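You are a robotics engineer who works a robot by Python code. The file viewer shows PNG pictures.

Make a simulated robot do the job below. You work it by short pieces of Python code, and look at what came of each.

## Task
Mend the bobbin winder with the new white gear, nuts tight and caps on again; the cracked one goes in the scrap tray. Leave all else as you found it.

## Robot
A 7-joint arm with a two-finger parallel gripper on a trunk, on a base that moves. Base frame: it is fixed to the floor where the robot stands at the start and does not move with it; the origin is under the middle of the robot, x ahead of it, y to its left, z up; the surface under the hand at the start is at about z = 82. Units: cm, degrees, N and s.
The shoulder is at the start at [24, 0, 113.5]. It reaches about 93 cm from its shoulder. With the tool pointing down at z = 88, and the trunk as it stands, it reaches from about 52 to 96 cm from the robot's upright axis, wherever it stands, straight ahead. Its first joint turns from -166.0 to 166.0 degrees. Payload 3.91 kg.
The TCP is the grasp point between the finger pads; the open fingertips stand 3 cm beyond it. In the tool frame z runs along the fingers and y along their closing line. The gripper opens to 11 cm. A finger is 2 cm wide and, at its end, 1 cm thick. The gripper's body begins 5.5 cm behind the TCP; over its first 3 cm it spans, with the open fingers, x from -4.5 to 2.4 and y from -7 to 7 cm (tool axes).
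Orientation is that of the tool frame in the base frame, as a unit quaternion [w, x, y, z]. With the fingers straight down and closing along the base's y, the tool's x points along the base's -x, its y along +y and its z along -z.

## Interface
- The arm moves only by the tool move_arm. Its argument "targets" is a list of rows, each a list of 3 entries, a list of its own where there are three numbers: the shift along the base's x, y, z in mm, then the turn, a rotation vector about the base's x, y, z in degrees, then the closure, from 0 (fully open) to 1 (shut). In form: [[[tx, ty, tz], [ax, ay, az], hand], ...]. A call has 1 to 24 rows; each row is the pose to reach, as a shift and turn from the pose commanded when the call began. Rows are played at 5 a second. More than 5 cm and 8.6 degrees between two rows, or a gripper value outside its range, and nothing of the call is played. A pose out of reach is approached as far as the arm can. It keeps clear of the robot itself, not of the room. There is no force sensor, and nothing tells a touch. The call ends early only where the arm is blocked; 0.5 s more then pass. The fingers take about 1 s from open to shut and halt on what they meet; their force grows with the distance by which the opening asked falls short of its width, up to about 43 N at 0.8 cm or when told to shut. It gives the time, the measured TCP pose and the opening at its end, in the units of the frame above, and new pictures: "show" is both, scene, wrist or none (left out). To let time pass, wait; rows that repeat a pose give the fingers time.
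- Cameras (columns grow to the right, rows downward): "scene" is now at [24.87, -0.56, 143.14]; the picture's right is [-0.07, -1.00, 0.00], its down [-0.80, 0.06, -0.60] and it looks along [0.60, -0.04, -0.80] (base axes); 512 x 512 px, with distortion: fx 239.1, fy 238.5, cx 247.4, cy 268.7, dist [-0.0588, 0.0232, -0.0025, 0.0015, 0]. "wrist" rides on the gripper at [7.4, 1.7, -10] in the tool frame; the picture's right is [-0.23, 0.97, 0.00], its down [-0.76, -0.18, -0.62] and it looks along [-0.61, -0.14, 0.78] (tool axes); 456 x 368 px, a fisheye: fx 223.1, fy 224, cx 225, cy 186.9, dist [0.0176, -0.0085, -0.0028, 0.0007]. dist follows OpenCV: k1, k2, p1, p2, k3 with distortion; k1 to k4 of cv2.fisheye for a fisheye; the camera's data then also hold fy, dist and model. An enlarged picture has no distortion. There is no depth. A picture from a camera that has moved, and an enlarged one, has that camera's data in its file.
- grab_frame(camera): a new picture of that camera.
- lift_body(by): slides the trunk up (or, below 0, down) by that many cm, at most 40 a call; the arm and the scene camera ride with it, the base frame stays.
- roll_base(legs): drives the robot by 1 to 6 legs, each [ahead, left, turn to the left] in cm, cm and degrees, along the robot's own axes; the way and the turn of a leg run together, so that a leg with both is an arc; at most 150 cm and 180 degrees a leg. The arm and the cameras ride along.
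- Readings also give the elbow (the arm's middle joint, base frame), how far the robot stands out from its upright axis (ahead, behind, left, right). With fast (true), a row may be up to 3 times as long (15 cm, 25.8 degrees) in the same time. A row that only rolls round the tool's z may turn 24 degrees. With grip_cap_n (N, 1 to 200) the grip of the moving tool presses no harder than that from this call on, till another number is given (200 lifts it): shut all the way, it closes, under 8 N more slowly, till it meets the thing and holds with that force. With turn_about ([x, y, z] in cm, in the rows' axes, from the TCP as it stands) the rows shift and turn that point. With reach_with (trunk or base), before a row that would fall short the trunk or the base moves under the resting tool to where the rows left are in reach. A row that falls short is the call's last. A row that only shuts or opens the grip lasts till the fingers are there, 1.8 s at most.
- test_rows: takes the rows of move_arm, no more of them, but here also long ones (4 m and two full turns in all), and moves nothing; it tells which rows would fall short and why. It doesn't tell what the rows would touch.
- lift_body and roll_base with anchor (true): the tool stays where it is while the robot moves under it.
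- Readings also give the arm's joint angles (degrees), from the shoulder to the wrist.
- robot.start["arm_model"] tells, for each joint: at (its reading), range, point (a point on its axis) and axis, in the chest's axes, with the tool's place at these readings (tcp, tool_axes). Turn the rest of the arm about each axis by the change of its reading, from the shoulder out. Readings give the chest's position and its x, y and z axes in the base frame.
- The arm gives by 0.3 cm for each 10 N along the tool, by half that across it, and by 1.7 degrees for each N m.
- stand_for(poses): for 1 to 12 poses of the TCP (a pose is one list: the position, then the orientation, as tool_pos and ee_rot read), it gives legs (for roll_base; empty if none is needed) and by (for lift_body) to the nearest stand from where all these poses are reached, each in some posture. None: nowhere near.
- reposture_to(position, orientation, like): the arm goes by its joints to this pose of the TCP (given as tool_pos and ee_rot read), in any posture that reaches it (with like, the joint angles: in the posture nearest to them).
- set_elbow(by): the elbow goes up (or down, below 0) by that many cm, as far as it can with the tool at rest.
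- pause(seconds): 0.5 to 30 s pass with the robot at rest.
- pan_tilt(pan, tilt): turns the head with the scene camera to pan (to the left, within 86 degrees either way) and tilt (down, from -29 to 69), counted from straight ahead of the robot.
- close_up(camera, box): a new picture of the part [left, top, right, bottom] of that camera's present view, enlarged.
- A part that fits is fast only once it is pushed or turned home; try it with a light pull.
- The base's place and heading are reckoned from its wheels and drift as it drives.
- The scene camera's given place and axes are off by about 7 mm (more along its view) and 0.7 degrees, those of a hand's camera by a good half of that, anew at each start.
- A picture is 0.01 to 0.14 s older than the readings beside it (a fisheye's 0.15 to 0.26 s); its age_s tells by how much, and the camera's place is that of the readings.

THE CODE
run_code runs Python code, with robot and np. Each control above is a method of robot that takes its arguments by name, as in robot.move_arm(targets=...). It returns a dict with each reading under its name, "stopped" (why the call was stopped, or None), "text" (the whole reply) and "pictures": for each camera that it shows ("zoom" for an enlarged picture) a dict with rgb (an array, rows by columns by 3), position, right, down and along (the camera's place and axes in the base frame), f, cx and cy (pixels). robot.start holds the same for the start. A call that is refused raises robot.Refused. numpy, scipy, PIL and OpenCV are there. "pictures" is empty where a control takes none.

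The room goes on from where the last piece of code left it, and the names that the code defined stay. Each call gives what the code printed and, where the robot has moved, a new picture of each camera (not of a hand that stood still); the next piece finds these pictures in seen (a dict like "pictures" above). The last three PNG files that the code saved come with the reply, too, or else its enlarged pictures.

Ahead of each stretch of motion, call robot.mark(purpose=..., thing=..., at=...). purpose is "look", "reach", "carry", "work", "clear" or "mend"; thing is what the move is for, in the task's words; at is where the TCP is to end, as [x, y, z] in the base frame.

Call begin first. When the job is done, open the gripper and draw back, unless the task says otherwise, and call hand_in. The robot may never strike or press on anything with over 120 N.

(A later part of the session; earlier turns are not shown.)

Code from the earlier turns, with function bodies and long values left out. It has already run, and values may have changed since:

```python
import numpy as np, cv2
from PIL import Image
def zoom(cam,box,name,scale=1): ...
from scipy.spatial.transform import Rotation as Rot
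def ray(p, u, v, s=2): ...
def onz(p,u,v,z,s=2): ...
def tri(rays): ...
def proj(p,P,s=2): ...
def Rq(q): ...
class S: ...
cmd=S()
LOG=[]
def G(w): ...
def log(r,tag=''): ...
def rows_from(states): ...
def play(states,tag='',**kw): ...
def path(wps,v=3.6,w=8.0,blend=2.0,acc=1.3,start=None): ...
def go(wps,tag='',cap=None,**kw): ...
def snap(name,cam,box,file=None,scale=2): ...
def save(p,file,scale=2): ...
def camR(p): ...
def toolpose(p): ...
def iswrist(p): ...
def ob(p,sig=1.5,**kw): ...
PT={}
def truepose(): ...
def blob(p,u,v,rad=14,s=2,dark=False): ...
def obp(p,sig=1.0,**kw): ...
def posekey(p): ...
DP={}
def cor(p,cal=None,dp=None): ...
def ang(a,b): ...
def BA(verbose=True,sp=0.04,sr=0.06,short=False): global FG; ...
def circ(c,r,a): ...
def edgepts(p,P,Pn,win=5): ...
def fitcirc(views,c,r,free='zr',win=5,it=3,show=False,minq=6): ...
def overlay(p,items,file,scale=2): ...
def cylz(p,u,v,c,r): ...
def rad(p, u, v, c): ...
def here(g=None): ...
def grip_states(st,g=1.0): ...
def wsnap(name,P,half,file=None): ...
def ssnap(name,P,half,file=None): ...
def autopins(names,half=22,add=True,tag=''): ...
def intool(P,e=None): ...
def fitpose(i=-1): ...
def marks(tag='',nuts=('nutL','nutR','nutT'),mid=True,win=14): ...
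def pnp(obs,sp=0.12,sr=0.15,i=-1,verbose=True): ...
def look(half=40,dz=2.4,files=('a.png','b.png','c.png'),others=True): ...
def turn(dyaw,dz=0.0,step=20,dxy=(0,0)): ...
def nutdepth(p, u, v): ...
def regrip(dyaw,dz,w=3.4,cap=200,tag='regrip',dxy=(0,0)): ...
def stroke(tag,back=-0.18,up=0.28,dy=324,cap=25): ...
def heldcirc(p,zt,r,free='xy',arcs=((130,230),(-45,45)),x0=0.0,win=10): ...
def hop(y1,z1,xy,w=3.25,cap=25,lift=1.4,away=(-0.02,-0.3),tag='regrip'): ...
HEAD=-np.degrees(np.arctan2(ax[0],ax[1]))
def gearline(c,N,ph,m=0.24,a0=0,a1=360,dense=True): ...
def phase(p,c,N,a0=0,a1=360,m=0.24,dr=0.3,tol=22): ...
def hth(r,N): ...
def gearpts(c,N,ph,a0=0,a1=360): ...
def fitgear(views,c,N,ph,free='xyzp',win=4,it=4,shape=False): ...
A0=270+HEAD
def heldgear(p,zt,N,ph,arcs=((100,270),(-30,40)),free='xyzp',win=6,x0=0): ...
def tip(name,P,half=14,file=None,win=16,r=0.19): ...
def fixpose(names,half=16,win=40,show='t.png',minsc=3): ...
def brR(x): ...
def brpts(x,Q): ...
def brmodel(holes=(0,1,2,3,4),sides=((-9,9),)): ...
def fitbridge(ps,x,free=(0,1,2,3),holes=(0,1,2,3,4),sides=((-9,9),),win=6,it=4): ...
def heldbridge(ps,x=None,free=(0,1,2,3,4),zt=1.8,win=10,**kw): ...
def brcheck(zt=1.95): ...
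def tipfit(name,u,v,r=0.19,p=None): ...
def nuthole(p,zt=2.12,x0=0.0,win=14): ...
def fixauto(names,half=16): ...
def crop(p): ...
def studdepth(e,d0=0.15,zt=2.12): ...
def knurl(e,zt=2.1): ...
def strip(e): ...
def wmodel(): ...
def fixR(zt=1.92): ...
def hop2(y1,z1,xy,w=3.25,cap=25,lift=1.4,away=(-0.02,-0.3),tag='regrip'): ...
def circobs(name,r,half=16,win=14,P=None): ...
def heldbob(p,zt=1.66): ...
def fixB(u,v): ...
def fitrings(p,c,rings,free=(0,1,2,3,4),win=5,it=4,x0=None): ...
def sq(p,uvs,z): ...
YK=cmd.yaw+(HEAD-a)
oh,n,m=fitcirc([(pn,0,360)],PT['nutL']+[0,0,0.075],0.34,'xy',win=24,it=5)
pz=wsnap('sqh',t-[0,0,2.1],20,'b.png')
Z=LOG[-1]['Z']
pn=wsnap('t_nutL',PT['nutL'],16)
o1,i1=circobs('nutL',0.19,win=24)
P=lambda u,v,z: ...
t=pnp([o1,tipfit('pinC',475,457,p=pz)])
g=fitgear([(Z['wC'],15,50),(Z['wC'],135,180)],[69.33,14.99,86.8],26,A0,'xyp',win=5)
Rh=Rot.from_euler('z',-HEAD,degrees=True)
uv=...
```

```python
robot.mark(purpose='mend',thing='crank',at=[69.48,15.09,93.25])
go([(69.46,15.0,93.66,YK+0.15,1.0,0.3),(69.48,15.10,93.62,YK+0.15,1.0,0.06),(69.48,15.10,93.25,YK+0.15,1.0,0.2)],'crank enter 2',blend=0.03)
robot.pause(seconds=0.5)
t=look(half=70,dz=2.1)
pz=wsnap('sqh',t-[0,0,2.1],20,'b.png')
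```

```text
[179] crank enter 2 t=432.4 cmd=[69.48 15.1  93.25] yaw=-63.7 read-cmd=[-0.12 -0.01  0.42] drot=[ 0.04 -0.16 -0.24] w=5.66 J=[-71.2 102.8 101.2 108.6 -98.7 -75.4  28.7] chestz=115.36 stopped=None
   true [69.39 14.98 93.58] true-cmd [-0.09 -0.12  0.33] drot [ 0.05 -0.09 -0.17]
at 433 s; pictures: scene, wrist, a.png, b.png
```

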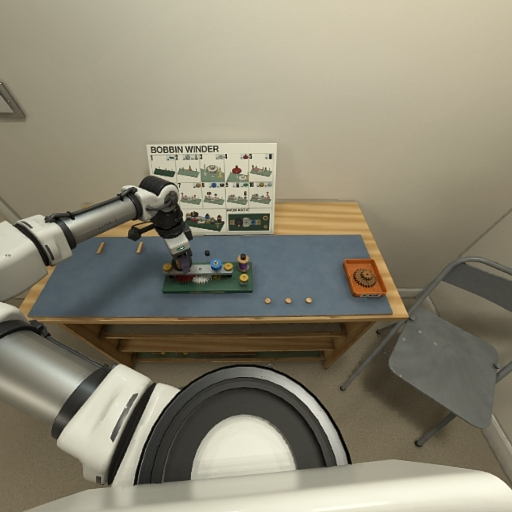

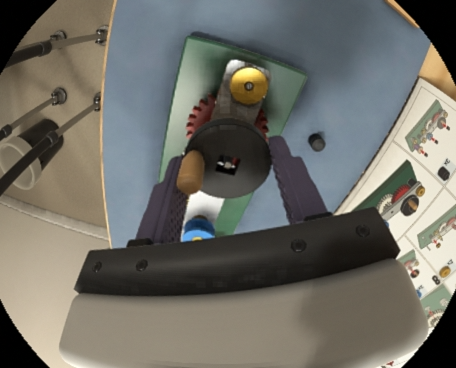

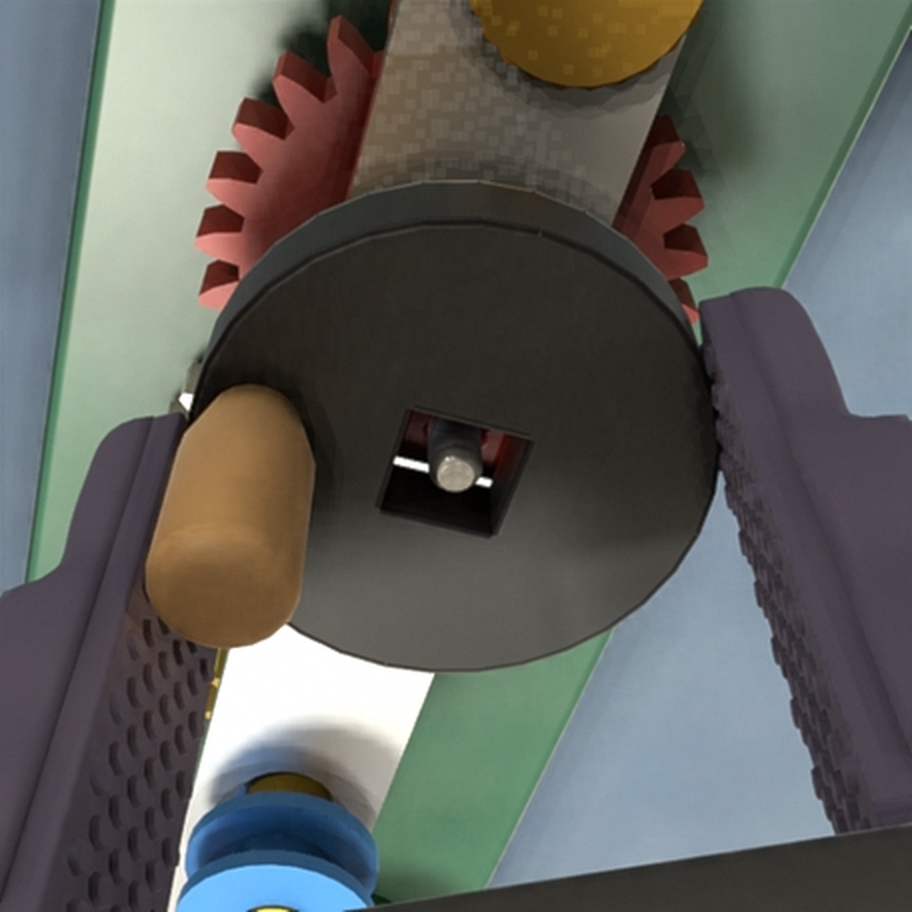

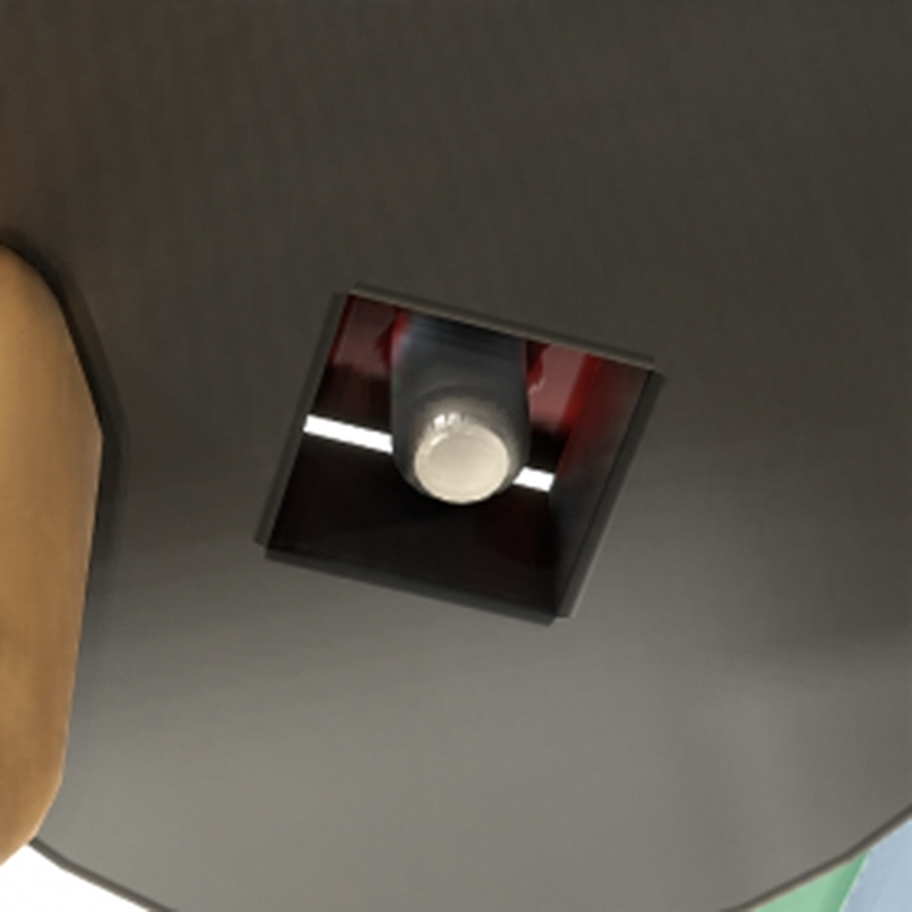

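```python
go([(69.48,15.10,93.58,YK+0.2,1.0,0.3),(69.48,15.26,93.54,YK+0.2,1.0,0.05),(69.48,15.2,93.25,YK+0.2,1.0,0.15)],'crank enter 3',blend=0.03)
robot.pause(seconds=0.5)
t=look(half=70,dz=2.1)
pz=wsnap('sqh',t-[0,0,2.1],20,'b.png')
```

```text
[180] crank enter 3 t=434.4 cmd=[69.48 15.2  93.25] yaw=-63.6 read-cmd=[-0.17 -0.06 -0.11] drot=[ 0.1  -0.06 -0.29] w=5.66 J=[-71.2 102.4 101.5 108.6 -98.3 -75.3  28.7] chestz=115.36 stopped=None
   true [69.25 15.08 93.14] true-cmd [-0.23 -0.12 -0.11] drot [-0.   -0.02 -0.25]
at 435 s; pictures: scene, wrist, a.png, b.png
```

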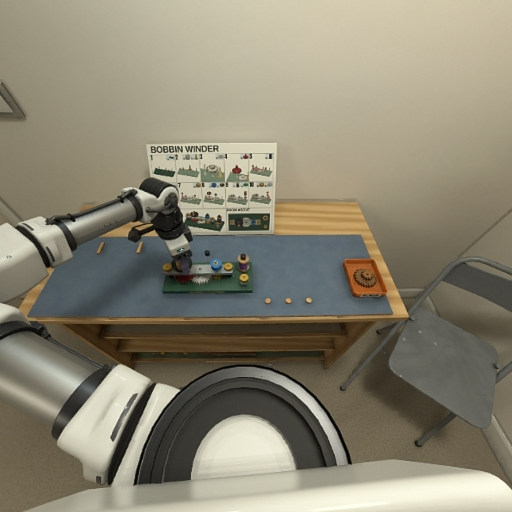

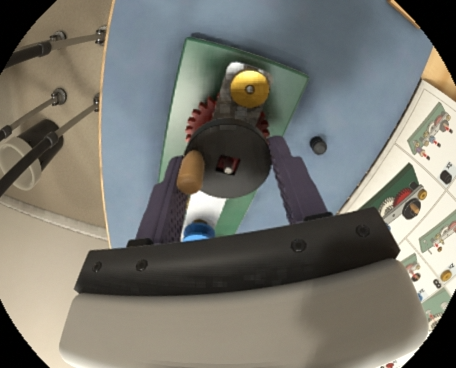

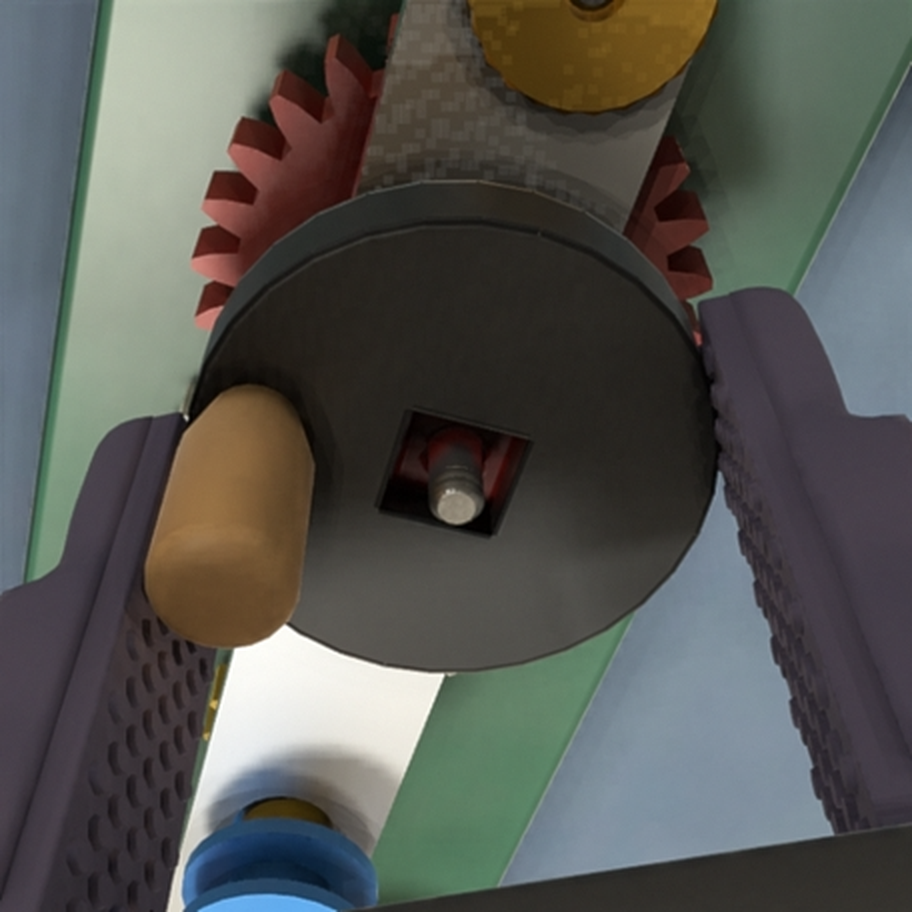

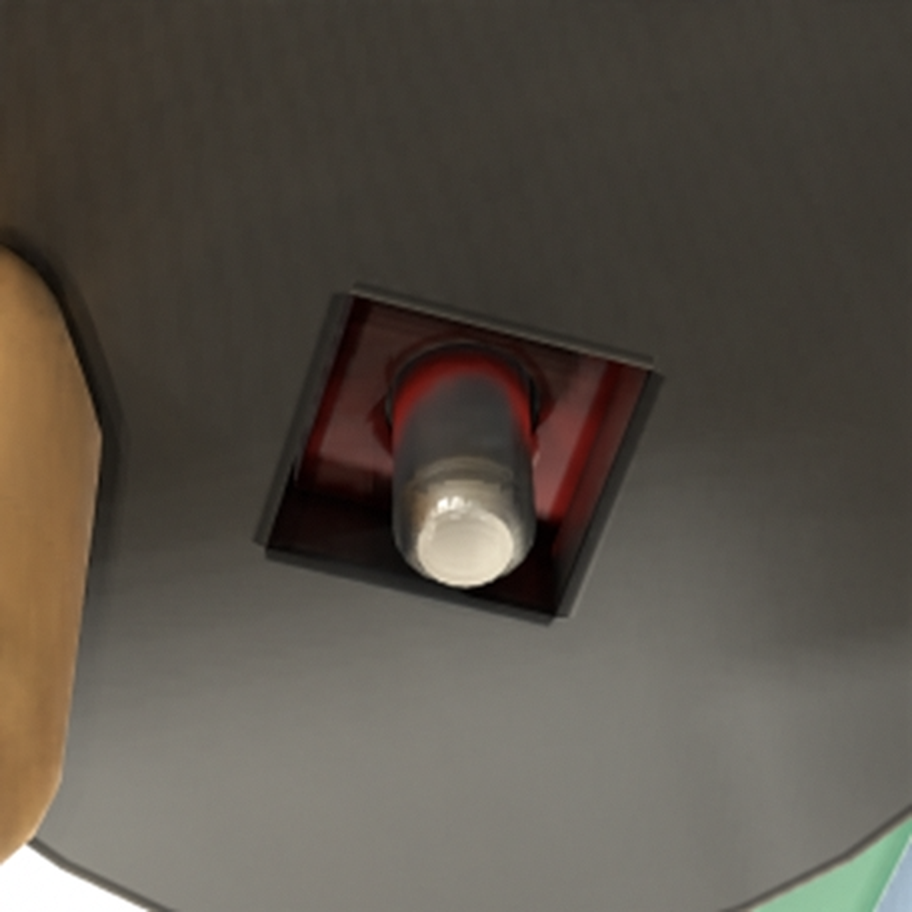

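```python
robot.mark(purpose='carry',thing='crank',at=[69.48,15.12,92.3])
go([(69.48,15.12,92.28,YK+0.2,1.0,0.4)],'crank seat')
robot.pause(seconds=0.5)
t=look(half=70,dz=2.1)
pz=wsnap('sqh',t-[0,0,2.1],20)
Image.fromarray(np.hstack([LOG[18]['Z']['wC']['rgb'],LOG[-1]['Z']['wC']['rgb']])).save('b.png')
```

```text
[181] crank seat t=435.7 cmd=[69.48 15.12 92.28] yaw=-63.6 read-cmd=[-0.11  0.    0.18] drot=[-0.06 -0.1  -0.29] w=5.66 J=[-71.  101.6 102.2 108.3 -97.5 -74.9  28.6] chestz=115.37 stopped=None
   true [69.55 14.96 92.39] true-cmd [ 0.07 -0.16  0.11] drot [ 0.08 -0.12 -0.19]
at 436 s; pictures: scene, wrist, a.png, b.png
```

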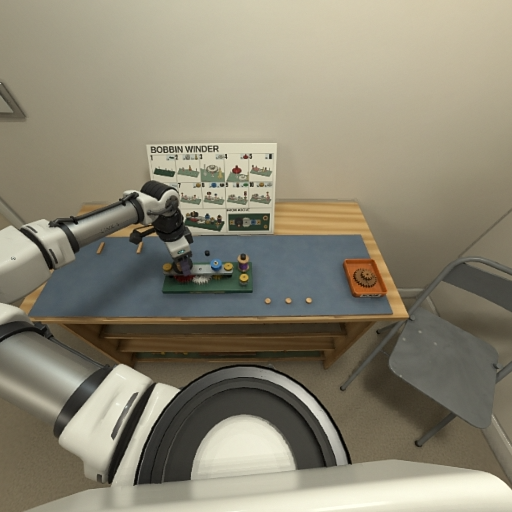

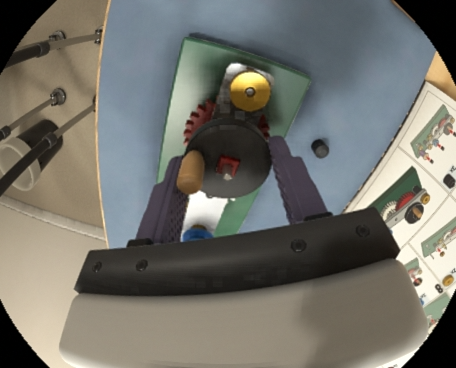

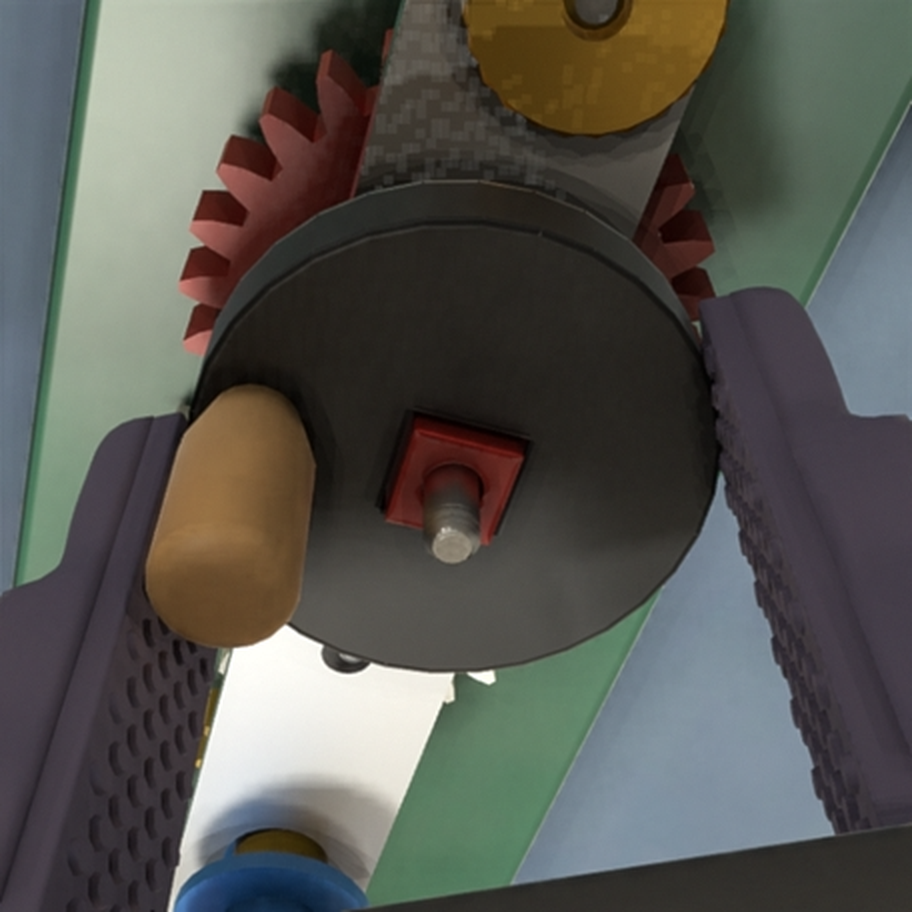

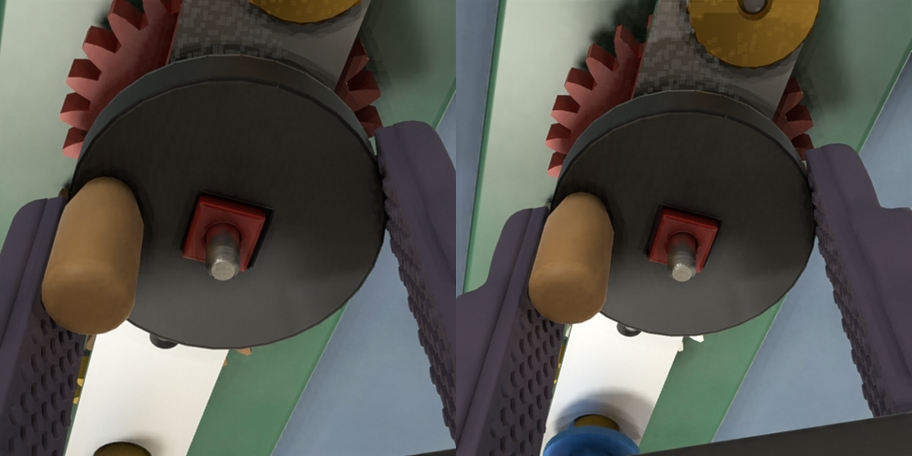

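```python
robot.mark(purpose='clear',thing='crank',at=[69.48,15.12,97.2])
play([here(G(6.8))],'open')
robot.mark(purpose='reach',thing='crank cap',at=[79.55,15.0,85.95])
go([(69.48,15.12,97.6,-64,G(6.8),2.3),(79.55,15.0,97.6,-12,G(3.4),2.6),(79.55,15.0,88.8,0,G(3.0),2.0)],'above cap C 2',blend=1.0)
robot.pause(seconds=0.5)
t,_=truepose()
p=wsnap('cap',[79.4,15.0,83.8],36,'a.png')
x,n,m=fitcirc([(p,0,360)],[79.4,14.99,84.32],0.4,'xy',win=22,it=5); print(x,n,m,x[:3]-t)
overlay(p,[x,np.r_[x[:2],82.74,0.8]],'a.png')
Image.fromarray(np.hstack([LOG[3]['Z']['wC']['rgb'],LOG[4]['Z']['wC']['rgb']])).save('b.png')
```

```text
[182] open t=437.0 cmd=[69.48 15.12 92.28] yaw=-63.6 read-cmd=[-0.19  0.   -0.12] drot=[ 0.    0.   -0.13] w=6.75 J=[-70.9 101.5 102.4 108.3 -97.3 -74.9  28.6] chestz=115.35 stopped=None
[183] above cap C 2 t=440.5 cmd=[79.55 15.   88.8 ] yaw=0.0 read-cmd=[ 0.01 -0.12 -0.11] drot=[-0.23  0.    0.  ] w=3.04 J=[ -55.    99.9  109.8   85.3 -102.3  -71.4  -26.4] chestz=115.08 stopped=None
   true [79.43 14.89 88.68] true-cmd [-0.12 -0.11 -0.12] drot [-0.21 -0.01 -0.18]
[79.28 14.96 84.32  0.4 ] 90 3.27 [-0.15  0.07 -4.36]
at 441 s; pictures: scene, wrist, a.png, b.png
```

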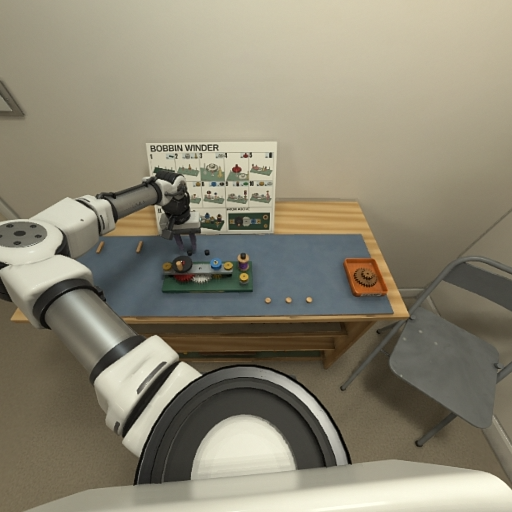

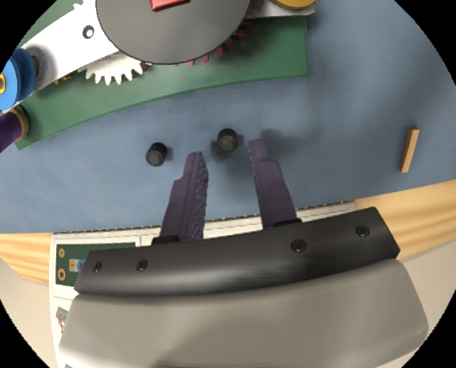

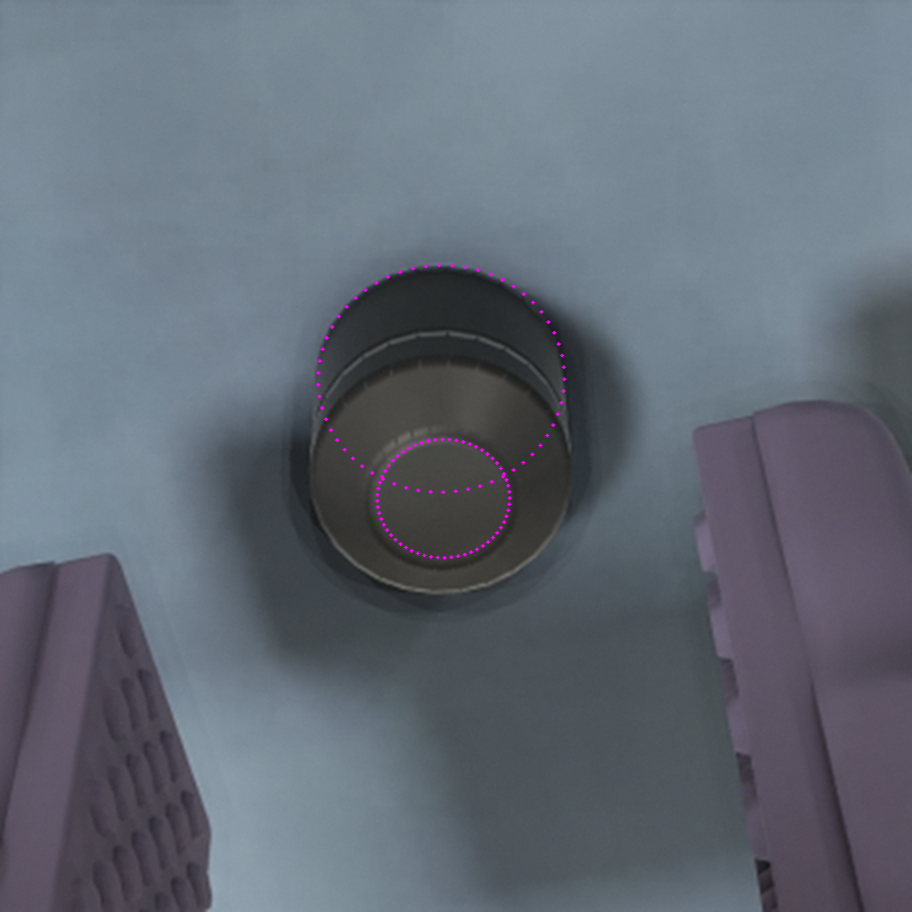

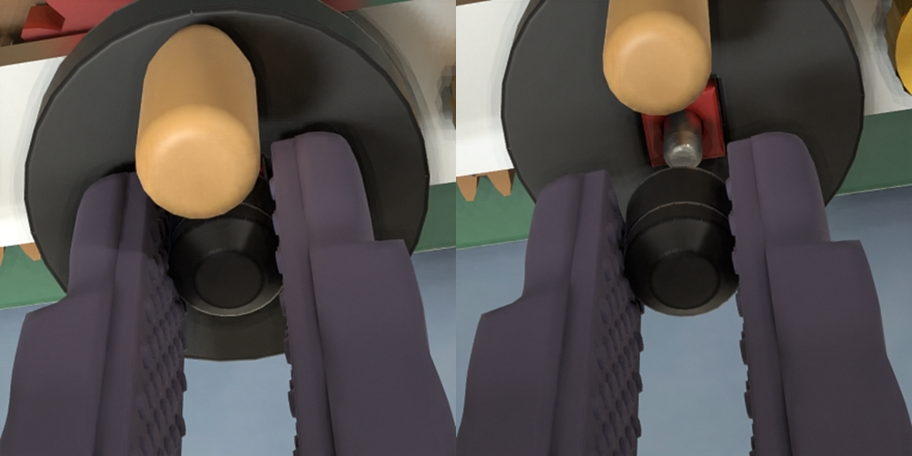

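```python
CAPR=lambda y:[(0.8,-1.6,y+125,y+235),(0.8,-0.35,y-55,y+55)]
for i in (3,4,7,9):
    e=LOG[i]; r=fitrings(e['Z']['wC'],e['t']+e['R']@np.array([0,0,1.55]),CAPR(0) if i in (4,9) else CAPR(0)[1:],free=(0,1,2) if i in (4,9) else (0,1),win=8); print(i,e['tag'],r,intool(r[0][:3],e))
e=LOG[-1]; r=fitrings(p,x[:3],CAPR(0),free=(0,1,2),win=6); print(r,intool(r[0][:3]))
go([(79.42,15.04,85.97,0,G(3.0),1.2)],'at cap C 2')
play([here(1.0),here(1.0),here(1.0)],'grip cap C 2',grip_cap_n=32)
robot.mark(purpose='carry',thing='crank cap',at=[69.48,15.02,93.9])
if 1.4<LOG[-1]['w']<1.65:
    go([(79.42,15.04,87.0,0,1.0,0.8),(76.5,15.04,95.0,0,1.0,2.0),(69.5,15.02,96.3,0,1.0,1.6)],'cap C over pin',blend=2.0)
    robot.pause(seconds=0.5)
    t=look(half=40,dz=2.4)
    t=fixauto(['nutL','pinB','pinC'])
    e=LOG[-1]; r=fitrings(e['Z']['wC'],e['t']+e['R']@np.array([0,0,1.55]),CAPR(0),free=(0,1,2),win=8); print(r,intool(r[0][:3]),r[0][:2]-PT['pinC'][:2])
```

```text
3 grip cap C (array([69.49, 14.96, 92.16,  0.  ,  0.  ]), 36, 0.28) [-0.16 -0.01  1.55]
4 pull cap C (array([69.41, 14.96, 94.87,  0.  ,  0.  ]), 72, 0.28) [-0.04 -0.01  1.41]
7 at cap B (array([68.73,  5.4 , 92.33,  0.  ,  0.  ]), 36, 0.32) [0.03 0.07 1.55]
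9 pull cap B (array([68.91,  5.31, 94.81,  0.  ,  0.  ]), 72, 0.26) [-0.   -0.01  1.62]
(array([79.19, 14.96, 84.58,  0.  ,  0.  ]), 72, 0.25) [0.24 0.09 4.1 ]
[184] at cap C 2 t=442.1 cmd=[79.42 15.04 85.97] yaw=0.0 read-cmd=[-0.2   0.06  0.09] drot=[-0.23  0.   -0.11] w=3.04 J=[ -54.9   97.4  111.1   84.9 -100.   -69.9  -26.6] chestz=115.08 stopped=None
[185] grip cap C 2 t=443.8 cmd=[79.42 15.04 85.97] yaw=0.0 read-cmd=[-0.19  0.04  0.1 ] drot=[-0.11  0.   -0.11] w=1.53 J=[-54.9  97.4 111.   84.9 -99.9 -69.9 -26.7] chestz=115.08 stopped=None
[186] cap C over pin t=446.4 cmd=[69.5  15.02 96.3 ] yaw=0.0 read-cmd=[-0.09  0.15 -0.12] drot=[-0.11  0.   -0.11] w=1.53 J=[ -71.3  107.1  100.7  108.2 -103.6  -74.9  -33.3] chestz=115.12 stopped=None
   true [69.41 15.18 96.19] true-cmd [-0.09  0.16 -0.11] drot [-0.14 -0.01 -0.15]
    nutL 27.2 0.73;    pinB 24.8 0.43;    pinC 12.4 0.28;
   pnp [-0.1  -0.28  0.08 -0.1  -0.08 -0.19] res [ 1.82  6.14  0.47  3.67 -2.21 -9.29]
   fit -1 [69.36 15.09 96.04] fit-cmd [-0.14  0.07 -0.26] drot [-0.24 -0.28 -0.07]
(array([69.46, 15.07, 94.41,  0.  ,  0.  ]), 72, 0.27) [-0.09 -0.01  1.63] [0.12 0.09]
at 447 s; pictures: scene, wrist, a.png, t.png
```

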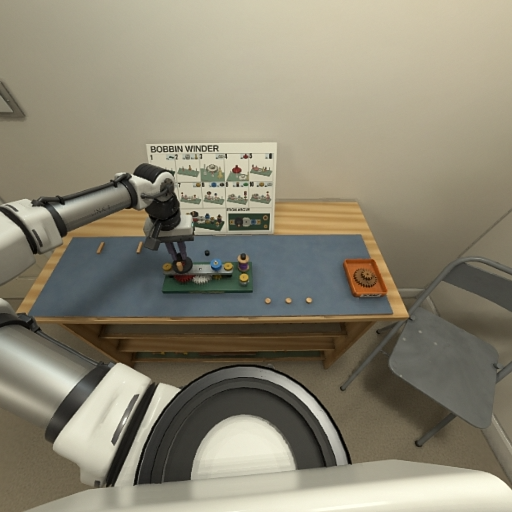

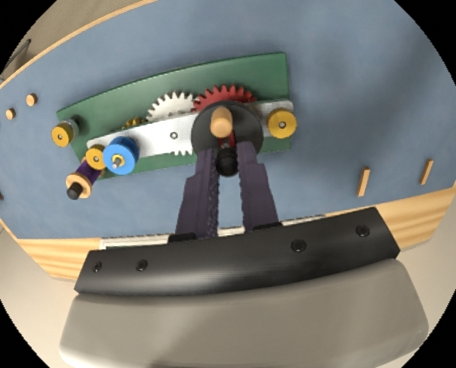

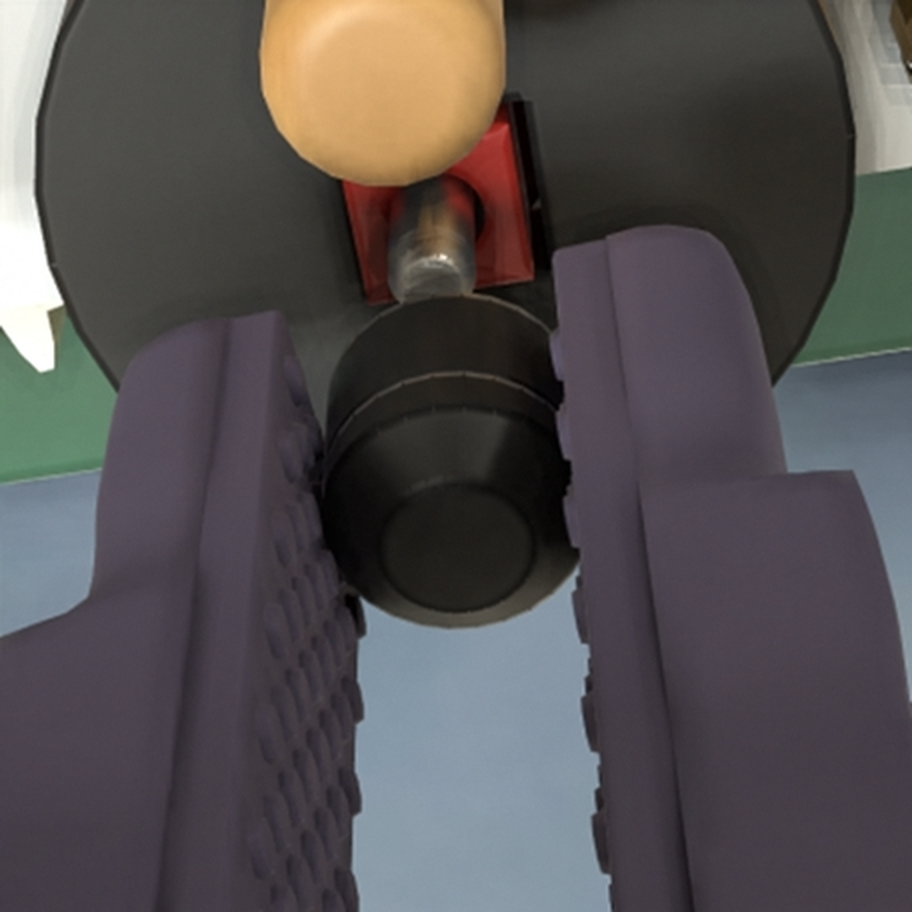

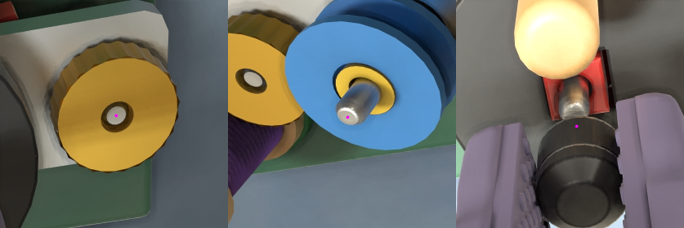

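```python
Z=LOG[-1]['Z']; DP[posekey(Z['wC'])]=np.zeros(6)
t=fixauto(['nutL','pinB','nutR','nutT'])
def heldcap(zt,tgt,arcs=None):
    e=LOG[-1]; r=fitrings(e['Z']['wC'],e['t']+e['R']@np.array([-0.05,0,zt]),arcs or CAPR(cmd.yaw),free=(0,1),win=8)
    print('   cap',r,'tool',intool(r[0][:3]),'off',r[0][:2]-PT[tgt][:2]); return r[0]
for zt in (1.5,1.58,1.66): heldcap(zt,'pinC')
print(proj(cor(Z['wC']),PT['pinC'],2))
# size of the flat top, as a check on its distance
for i,zt in ((3,None),(4,1.45),(7,None),(9,1.6),(183,4.36),(len(LOG)-1,1.58)):
    e=LOG[i]; p=e['Z'].get('wC') or e['Z']['cap']
    if zt is None: zt=e['t'][2]-92.31
    c=e['t']+e['R']@np.array([0,0,zt])
    r=fitrings(p,c,CAPR(0)[1:],free=(0,1),win=14)[0]
    print(i,e['tag'],round(zt,2),fitcirc([(p,-70,70),(p,110,250)],r[:3],0.45,'xyr',win=4,minq=2),r[:3])
```

```text
nutL 27.9 0.76;    pinB 23.0 0.43;    nutR 35.7 0.71;    nutT 35.5 0.59;
   pnp [-0.   -0.01 -0.08  0.04 -0.07 -0.08] res [-0.15  0.25 -0.   -0.28  0.25  0.   -0.17  0.03]
   fit -1 [69.44 15.09 96.11] fit-cmd [-0.06  0.07 -0.19] drot [-0.14 -0.01 -0.23]
   cap (array([69.44, 15.1 , 94.61,  0.  ,  0.  ]), 72, 0.52) tool [0.01 0.01 1.5 ] off [0.1  0.11]
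   cap (array([69.5 , 15.09, 94.53,  0.  ,  0.  ]), 72, 0.54) tool [-0.05 -0.    1.58] off [0.16 0.1 ]
   cap (array([69.55, 15.07, 94.45,  0.  ,  0.  ]), 72, 0.29) tool [-0.11 -0.02  1.66] off [0.22 0.09]
[[431.92 287.84]]
3 grip cap C 1.4 (array([69.36, 14.99, 92.31,  0.44]), 56, 0.31) [69.38 14.98 92.31]
4 pull cap C 1.45 (array([69.43, 14.97, 94.83,  0.45]), 56, 0.3) [69.44 14.95 94.83]
7 at cap B 1.57 (array([68.72,  5.41, 92.31,  0.46]), 62, 0.23) [68.75  5.39 92.31]
9 pull cap B 1.6 (array([68.89,  5.32, 94.83,  0.44]), 61, 0.39) [68.9   5.31 94.83]
183 above cap C 2 4.36 (array([79.32, 14.94, 84.32,  0.44]), 66, 0.43) [79.32 14.91 84.32]
186 cap C over pin 1.58 (array([69.5 , 15.09, 94.53,  0.44]), 57, 0.35) [69.5  15.08 94.53]
at 447 s; pictures: t.png
```

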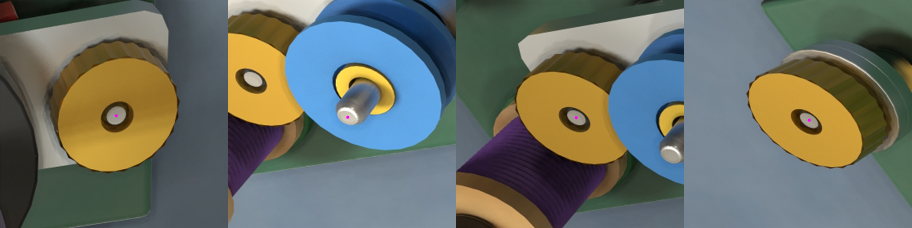

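```python
go([(69.38,14.96,95.2,0,1.0,0.5)],'cap C align')
robot.pause(seconds=0.5)
t=look(half=40,dz=2.4)
t=fixauto(['nutL','pinB','nutT'])
x=heldcap(1.6,'pinC')
```

```text
[187] cap C align t=447.8 cmd=[69.38 14.96 95.2 ] yaw=0.0 read-cmd=[-0.19 -0.01  0.02] drot=[-0.11  0.   -0.11] w=1.53 J=[ -71.3  106.4  101.5  108.8 -102.5  -74.2  -33.9] chestz=115.11 stopped=None
   true [69.13 15.1  95.16] true-cmd [-0.25  0.14 -0.04] drot [-0.09 -0.02 -0.1 ]
    nutL 28.7 0.9;    pinB 28.9 0.53;    nutT 36.0 0.51;
   pnp [-0.03 -0.   -0.14  0.04 -0.1  -0.03] res [-0.15  0.28  0.19 -0.15 -0.16 -0.12]
   fit -1 [69.17 14.98 95.13] fit-cmd [-0.21  0.02 -0.07] drot [-0.12 -0.02 -0.23]
   cap (array([69.25, 14.97, 93.53,  0.  ,  0.  ]), 64, 0.64) tool [-0.08 -0.01  1.6 ] off [-0.09 -0.02]
at 448 s; pictures: scene, wrist, a.png, t.png
```

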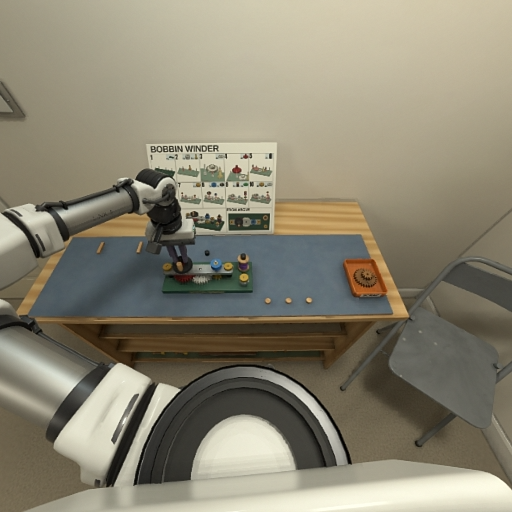

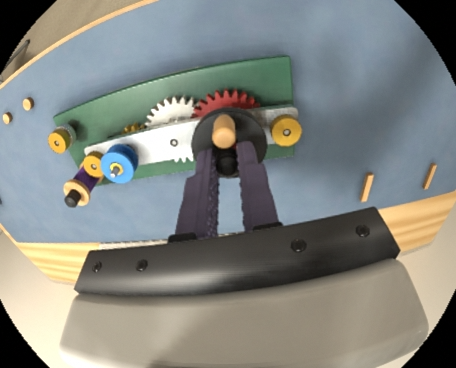

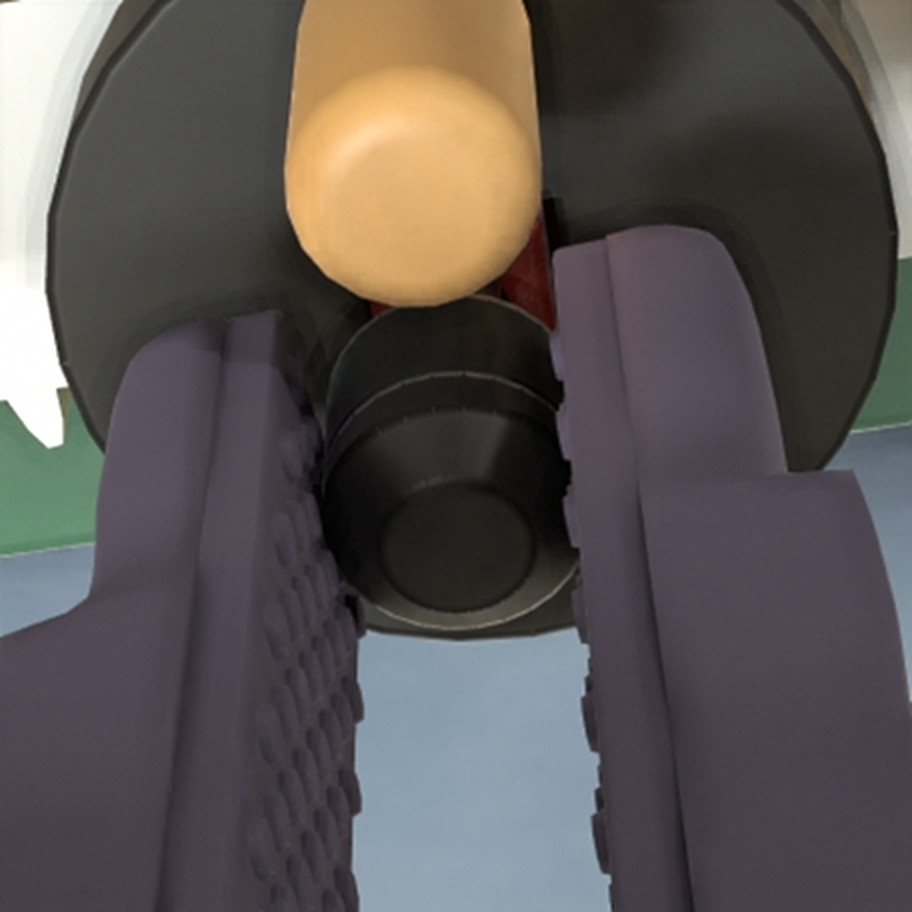

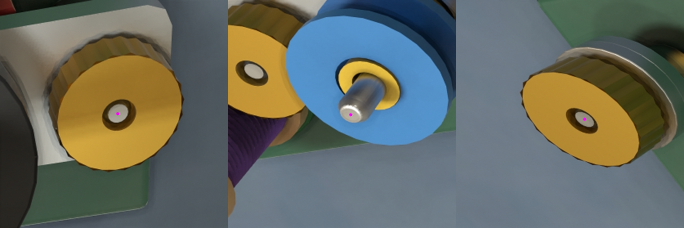

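```python
go([(69.46,14.99,95.05,0,1.0,0.3),(69.46,15.0,94.45,0,1.0,0.3)],'cap C enter',blend=0.05)
robot.pause(seconds=0.5)
t=look(half=40,dz=2.4)
t=fixauto(['nutL','pinB','nutT'])
x=heldcap(1.6,'pinC',CAPR(0)[1:])
```

```text
[188] cap C enter t=449.4 cmd=[69.46 15.   94.45] yaw=0.0 read-cmd=[-0.2   0.11  0.04] drot=[-0.11  0.    0.  ] w=1.53 J=[ -71.   105.7  102.1  108.6 -101.7  -73.8  -34.1] chestz=115.11 stopped=None
   true [69.29 14.95 94.41] true-cmd [-0.17 -0.05 -0.04] drot [-0.15  0.01 -0.24]
    nutL 40.1 0.84;    pinB 28.9 0.45;    nutT 35.5 0.55;
   pnp [ 0.03 -0.02  0.    0.   -0.02 -0.05] res [ 0.04  0.12 -0.12 -0.34  0.08  0.26]
   fit -1 [69.29 14.94 94.36] fit-cmd [-0.17 -0.06 -0.09] drot [-0.12 -0.01 -0.24]
   cap (array([69.38, 14.93, 92.76,  0.  ,  0.  ]), 36, 0.04) tool [-0.08 -0.01  1.6 ] off [ 0.04 -0.06]
at 450 s; pictures: scene, wrist, a.png, t.png
```

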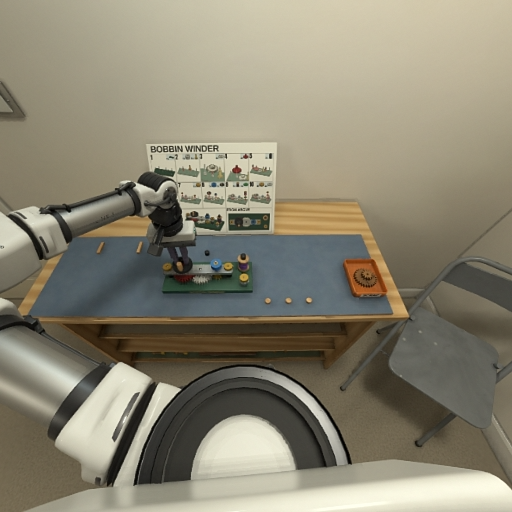

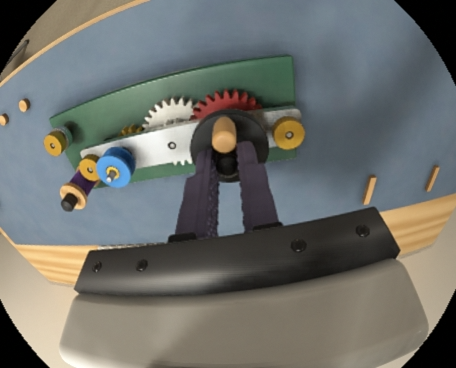

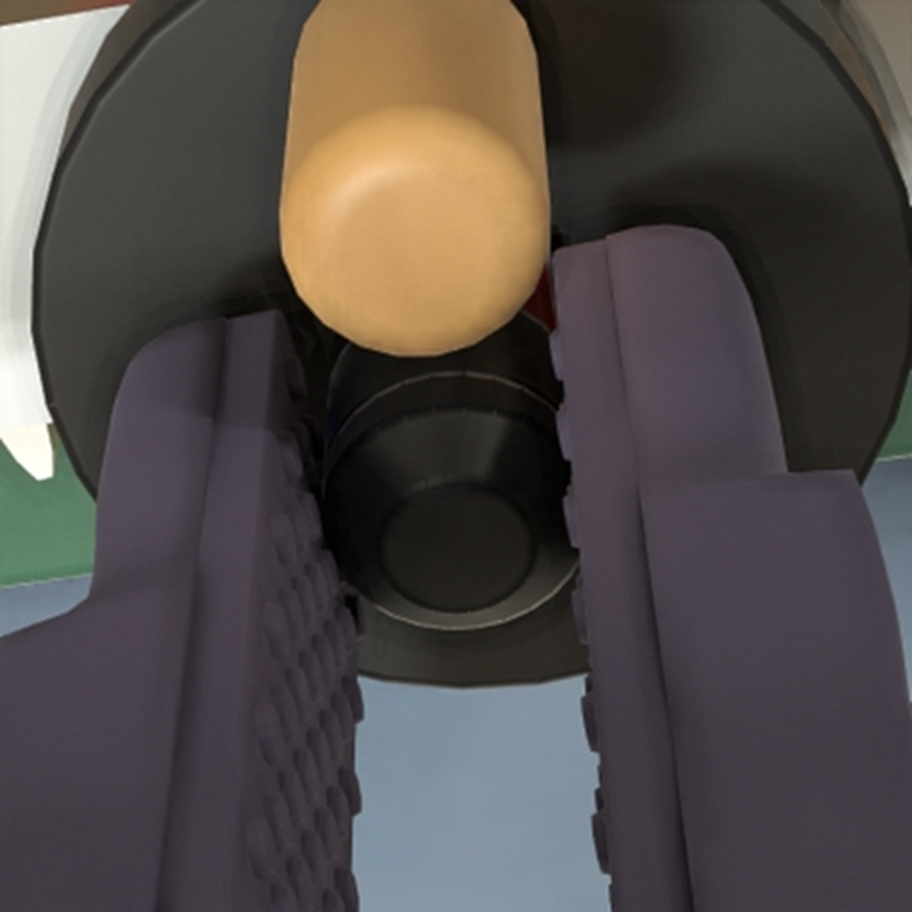

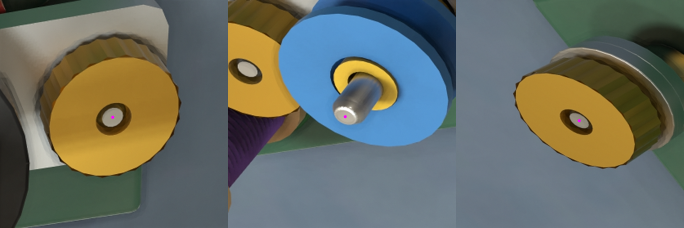

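```python
robot.mark(purpose='work',thing='crank cap',at=[69.45,15.02,93.9])
go([(69.45,15.02,93.35,0,1.0,0.3)],'cap C press')
robot.pause(seconds=0.5)
t=look(half=40,dz=2.4)
t=fixauto(['nutL','pinB','nutT'])
x=heldcap(1.6,'pinC',CAPR(0)[1:])
```

```text
[189] cap C press t=451.1 cmd=[69.45 15.02 93.35] yaw=0.0 read-cmd=[-0.21  0.08  0.65] drot=[-0.11 -0.34 -0.11] w=1.53 J=[ -71.   105.2  102.5  108.8 -100.7  -73.3  -34.5] chestz=115.27 stopped=None
   true [69.3  15.09 93.92] true-cmd [-0.15  0.07  0.57] drot [ 0.03 -0.39  0.14]
    nutL 42.0 0.79;    pinB 31.0 0.44;    nutT 36.3 0.5;
   pnp [ 0.01  0.01 -0.22 -0.03 -0.08 -0.02] res [-0.06  0.43  0.12 -0.31 -0.19 -0.17]
   fit -1 [69.26 14.98 93.9 ] fit-cmd [-0.19 -0.04  0.55] drot [ 0.05 -0.38 -0.09]
   cap (array([69.36, 14.98, 92.3 ,  0.  ,  0.  ]), 36, 0.02) tool [-0.09 -0.    1.6 ] off [ 0.03 -0.01]
at 452 s; pictures: scene, wrist, a.png, t.png
```

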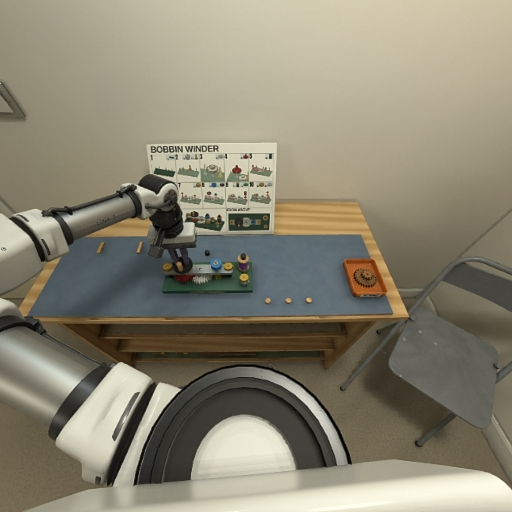

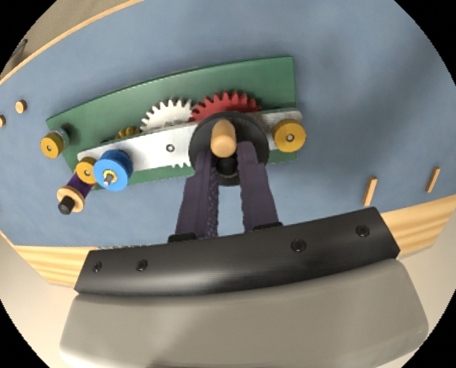

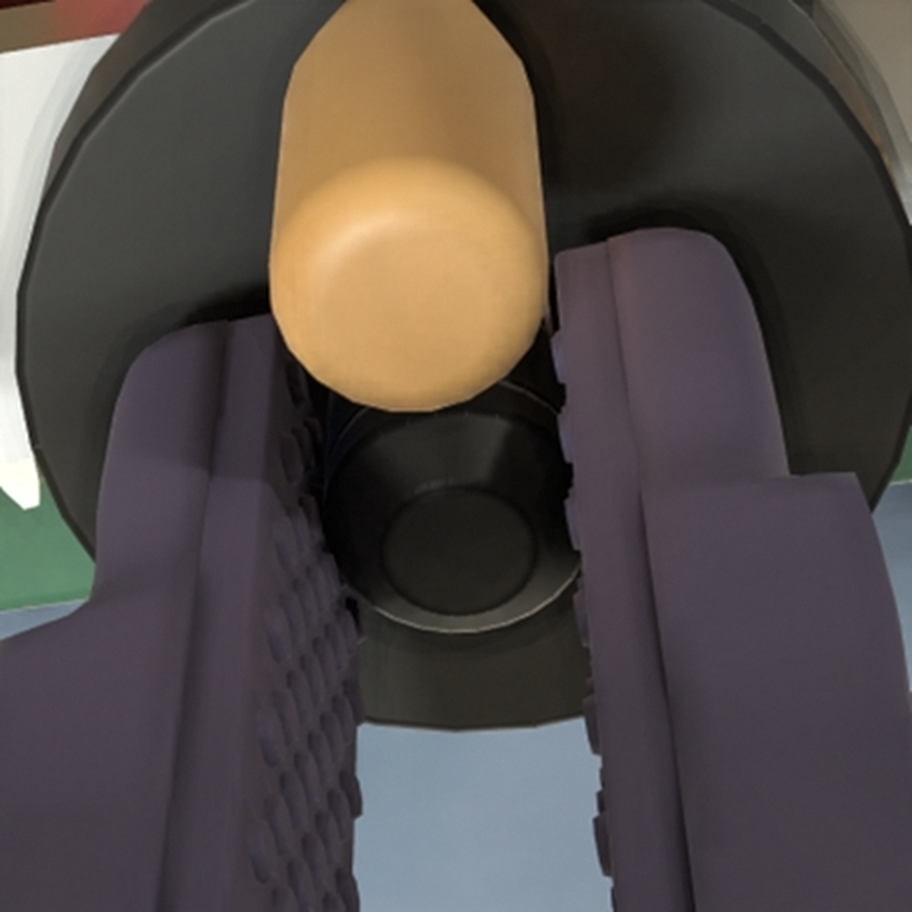

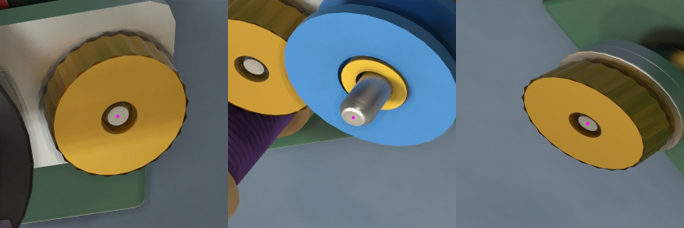

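```python
go([(69.45,15.02,94.17,0,1.0,0.3)],'cap C tug')
robot.pause(seconds=0.5)
t=look(half=40,dz=2.4)
t=fixauto(['nutL','pinB','nutT'])
x=heldcap(1.6,'pinC',CAPR(0)[1:])
```

```text
[190] cap C tug t=452.4 cmd=[69.45 15.02 94.17] yaw=0.0 read-cmd=[-0.19  0.08 -0.17] drot=[-0.23  0.11 -0.11] w=1.54 J=[ -71.   105.2  102.3  108.6 -101.   -73.8  -34.3] chestz=115.13 stopped=None
   true [69.35 15.   94.01] true-cmd [-0.1  -0.02 -0.16] drot [-0.03  0.02 -0.11]
    nutL 42.7 0.83;    pinB 29.4 0.62;    nutT 36.3 0.55;
   pnp [ 0.01  0.04 -0.09 -0.05 -0.01 -0.11] res [-0.06  0.22  0.16 -0.41 -0.16  0.13]
   fit -1 [69.29 14.98 93.89] fit-cmd [-0.16 -0.04 -0.28] drot [-0.02  0.06 -0.2 ]
   cap (array([69.38, 14.98, 92.29,  0.  ,  0.  ]), 36, 0.0) tool [-0.08 -0.01  1.6 ] off [ 0.04 -0.01]
at 453 s; pictures: scene, wrist, a.png, t.png
```

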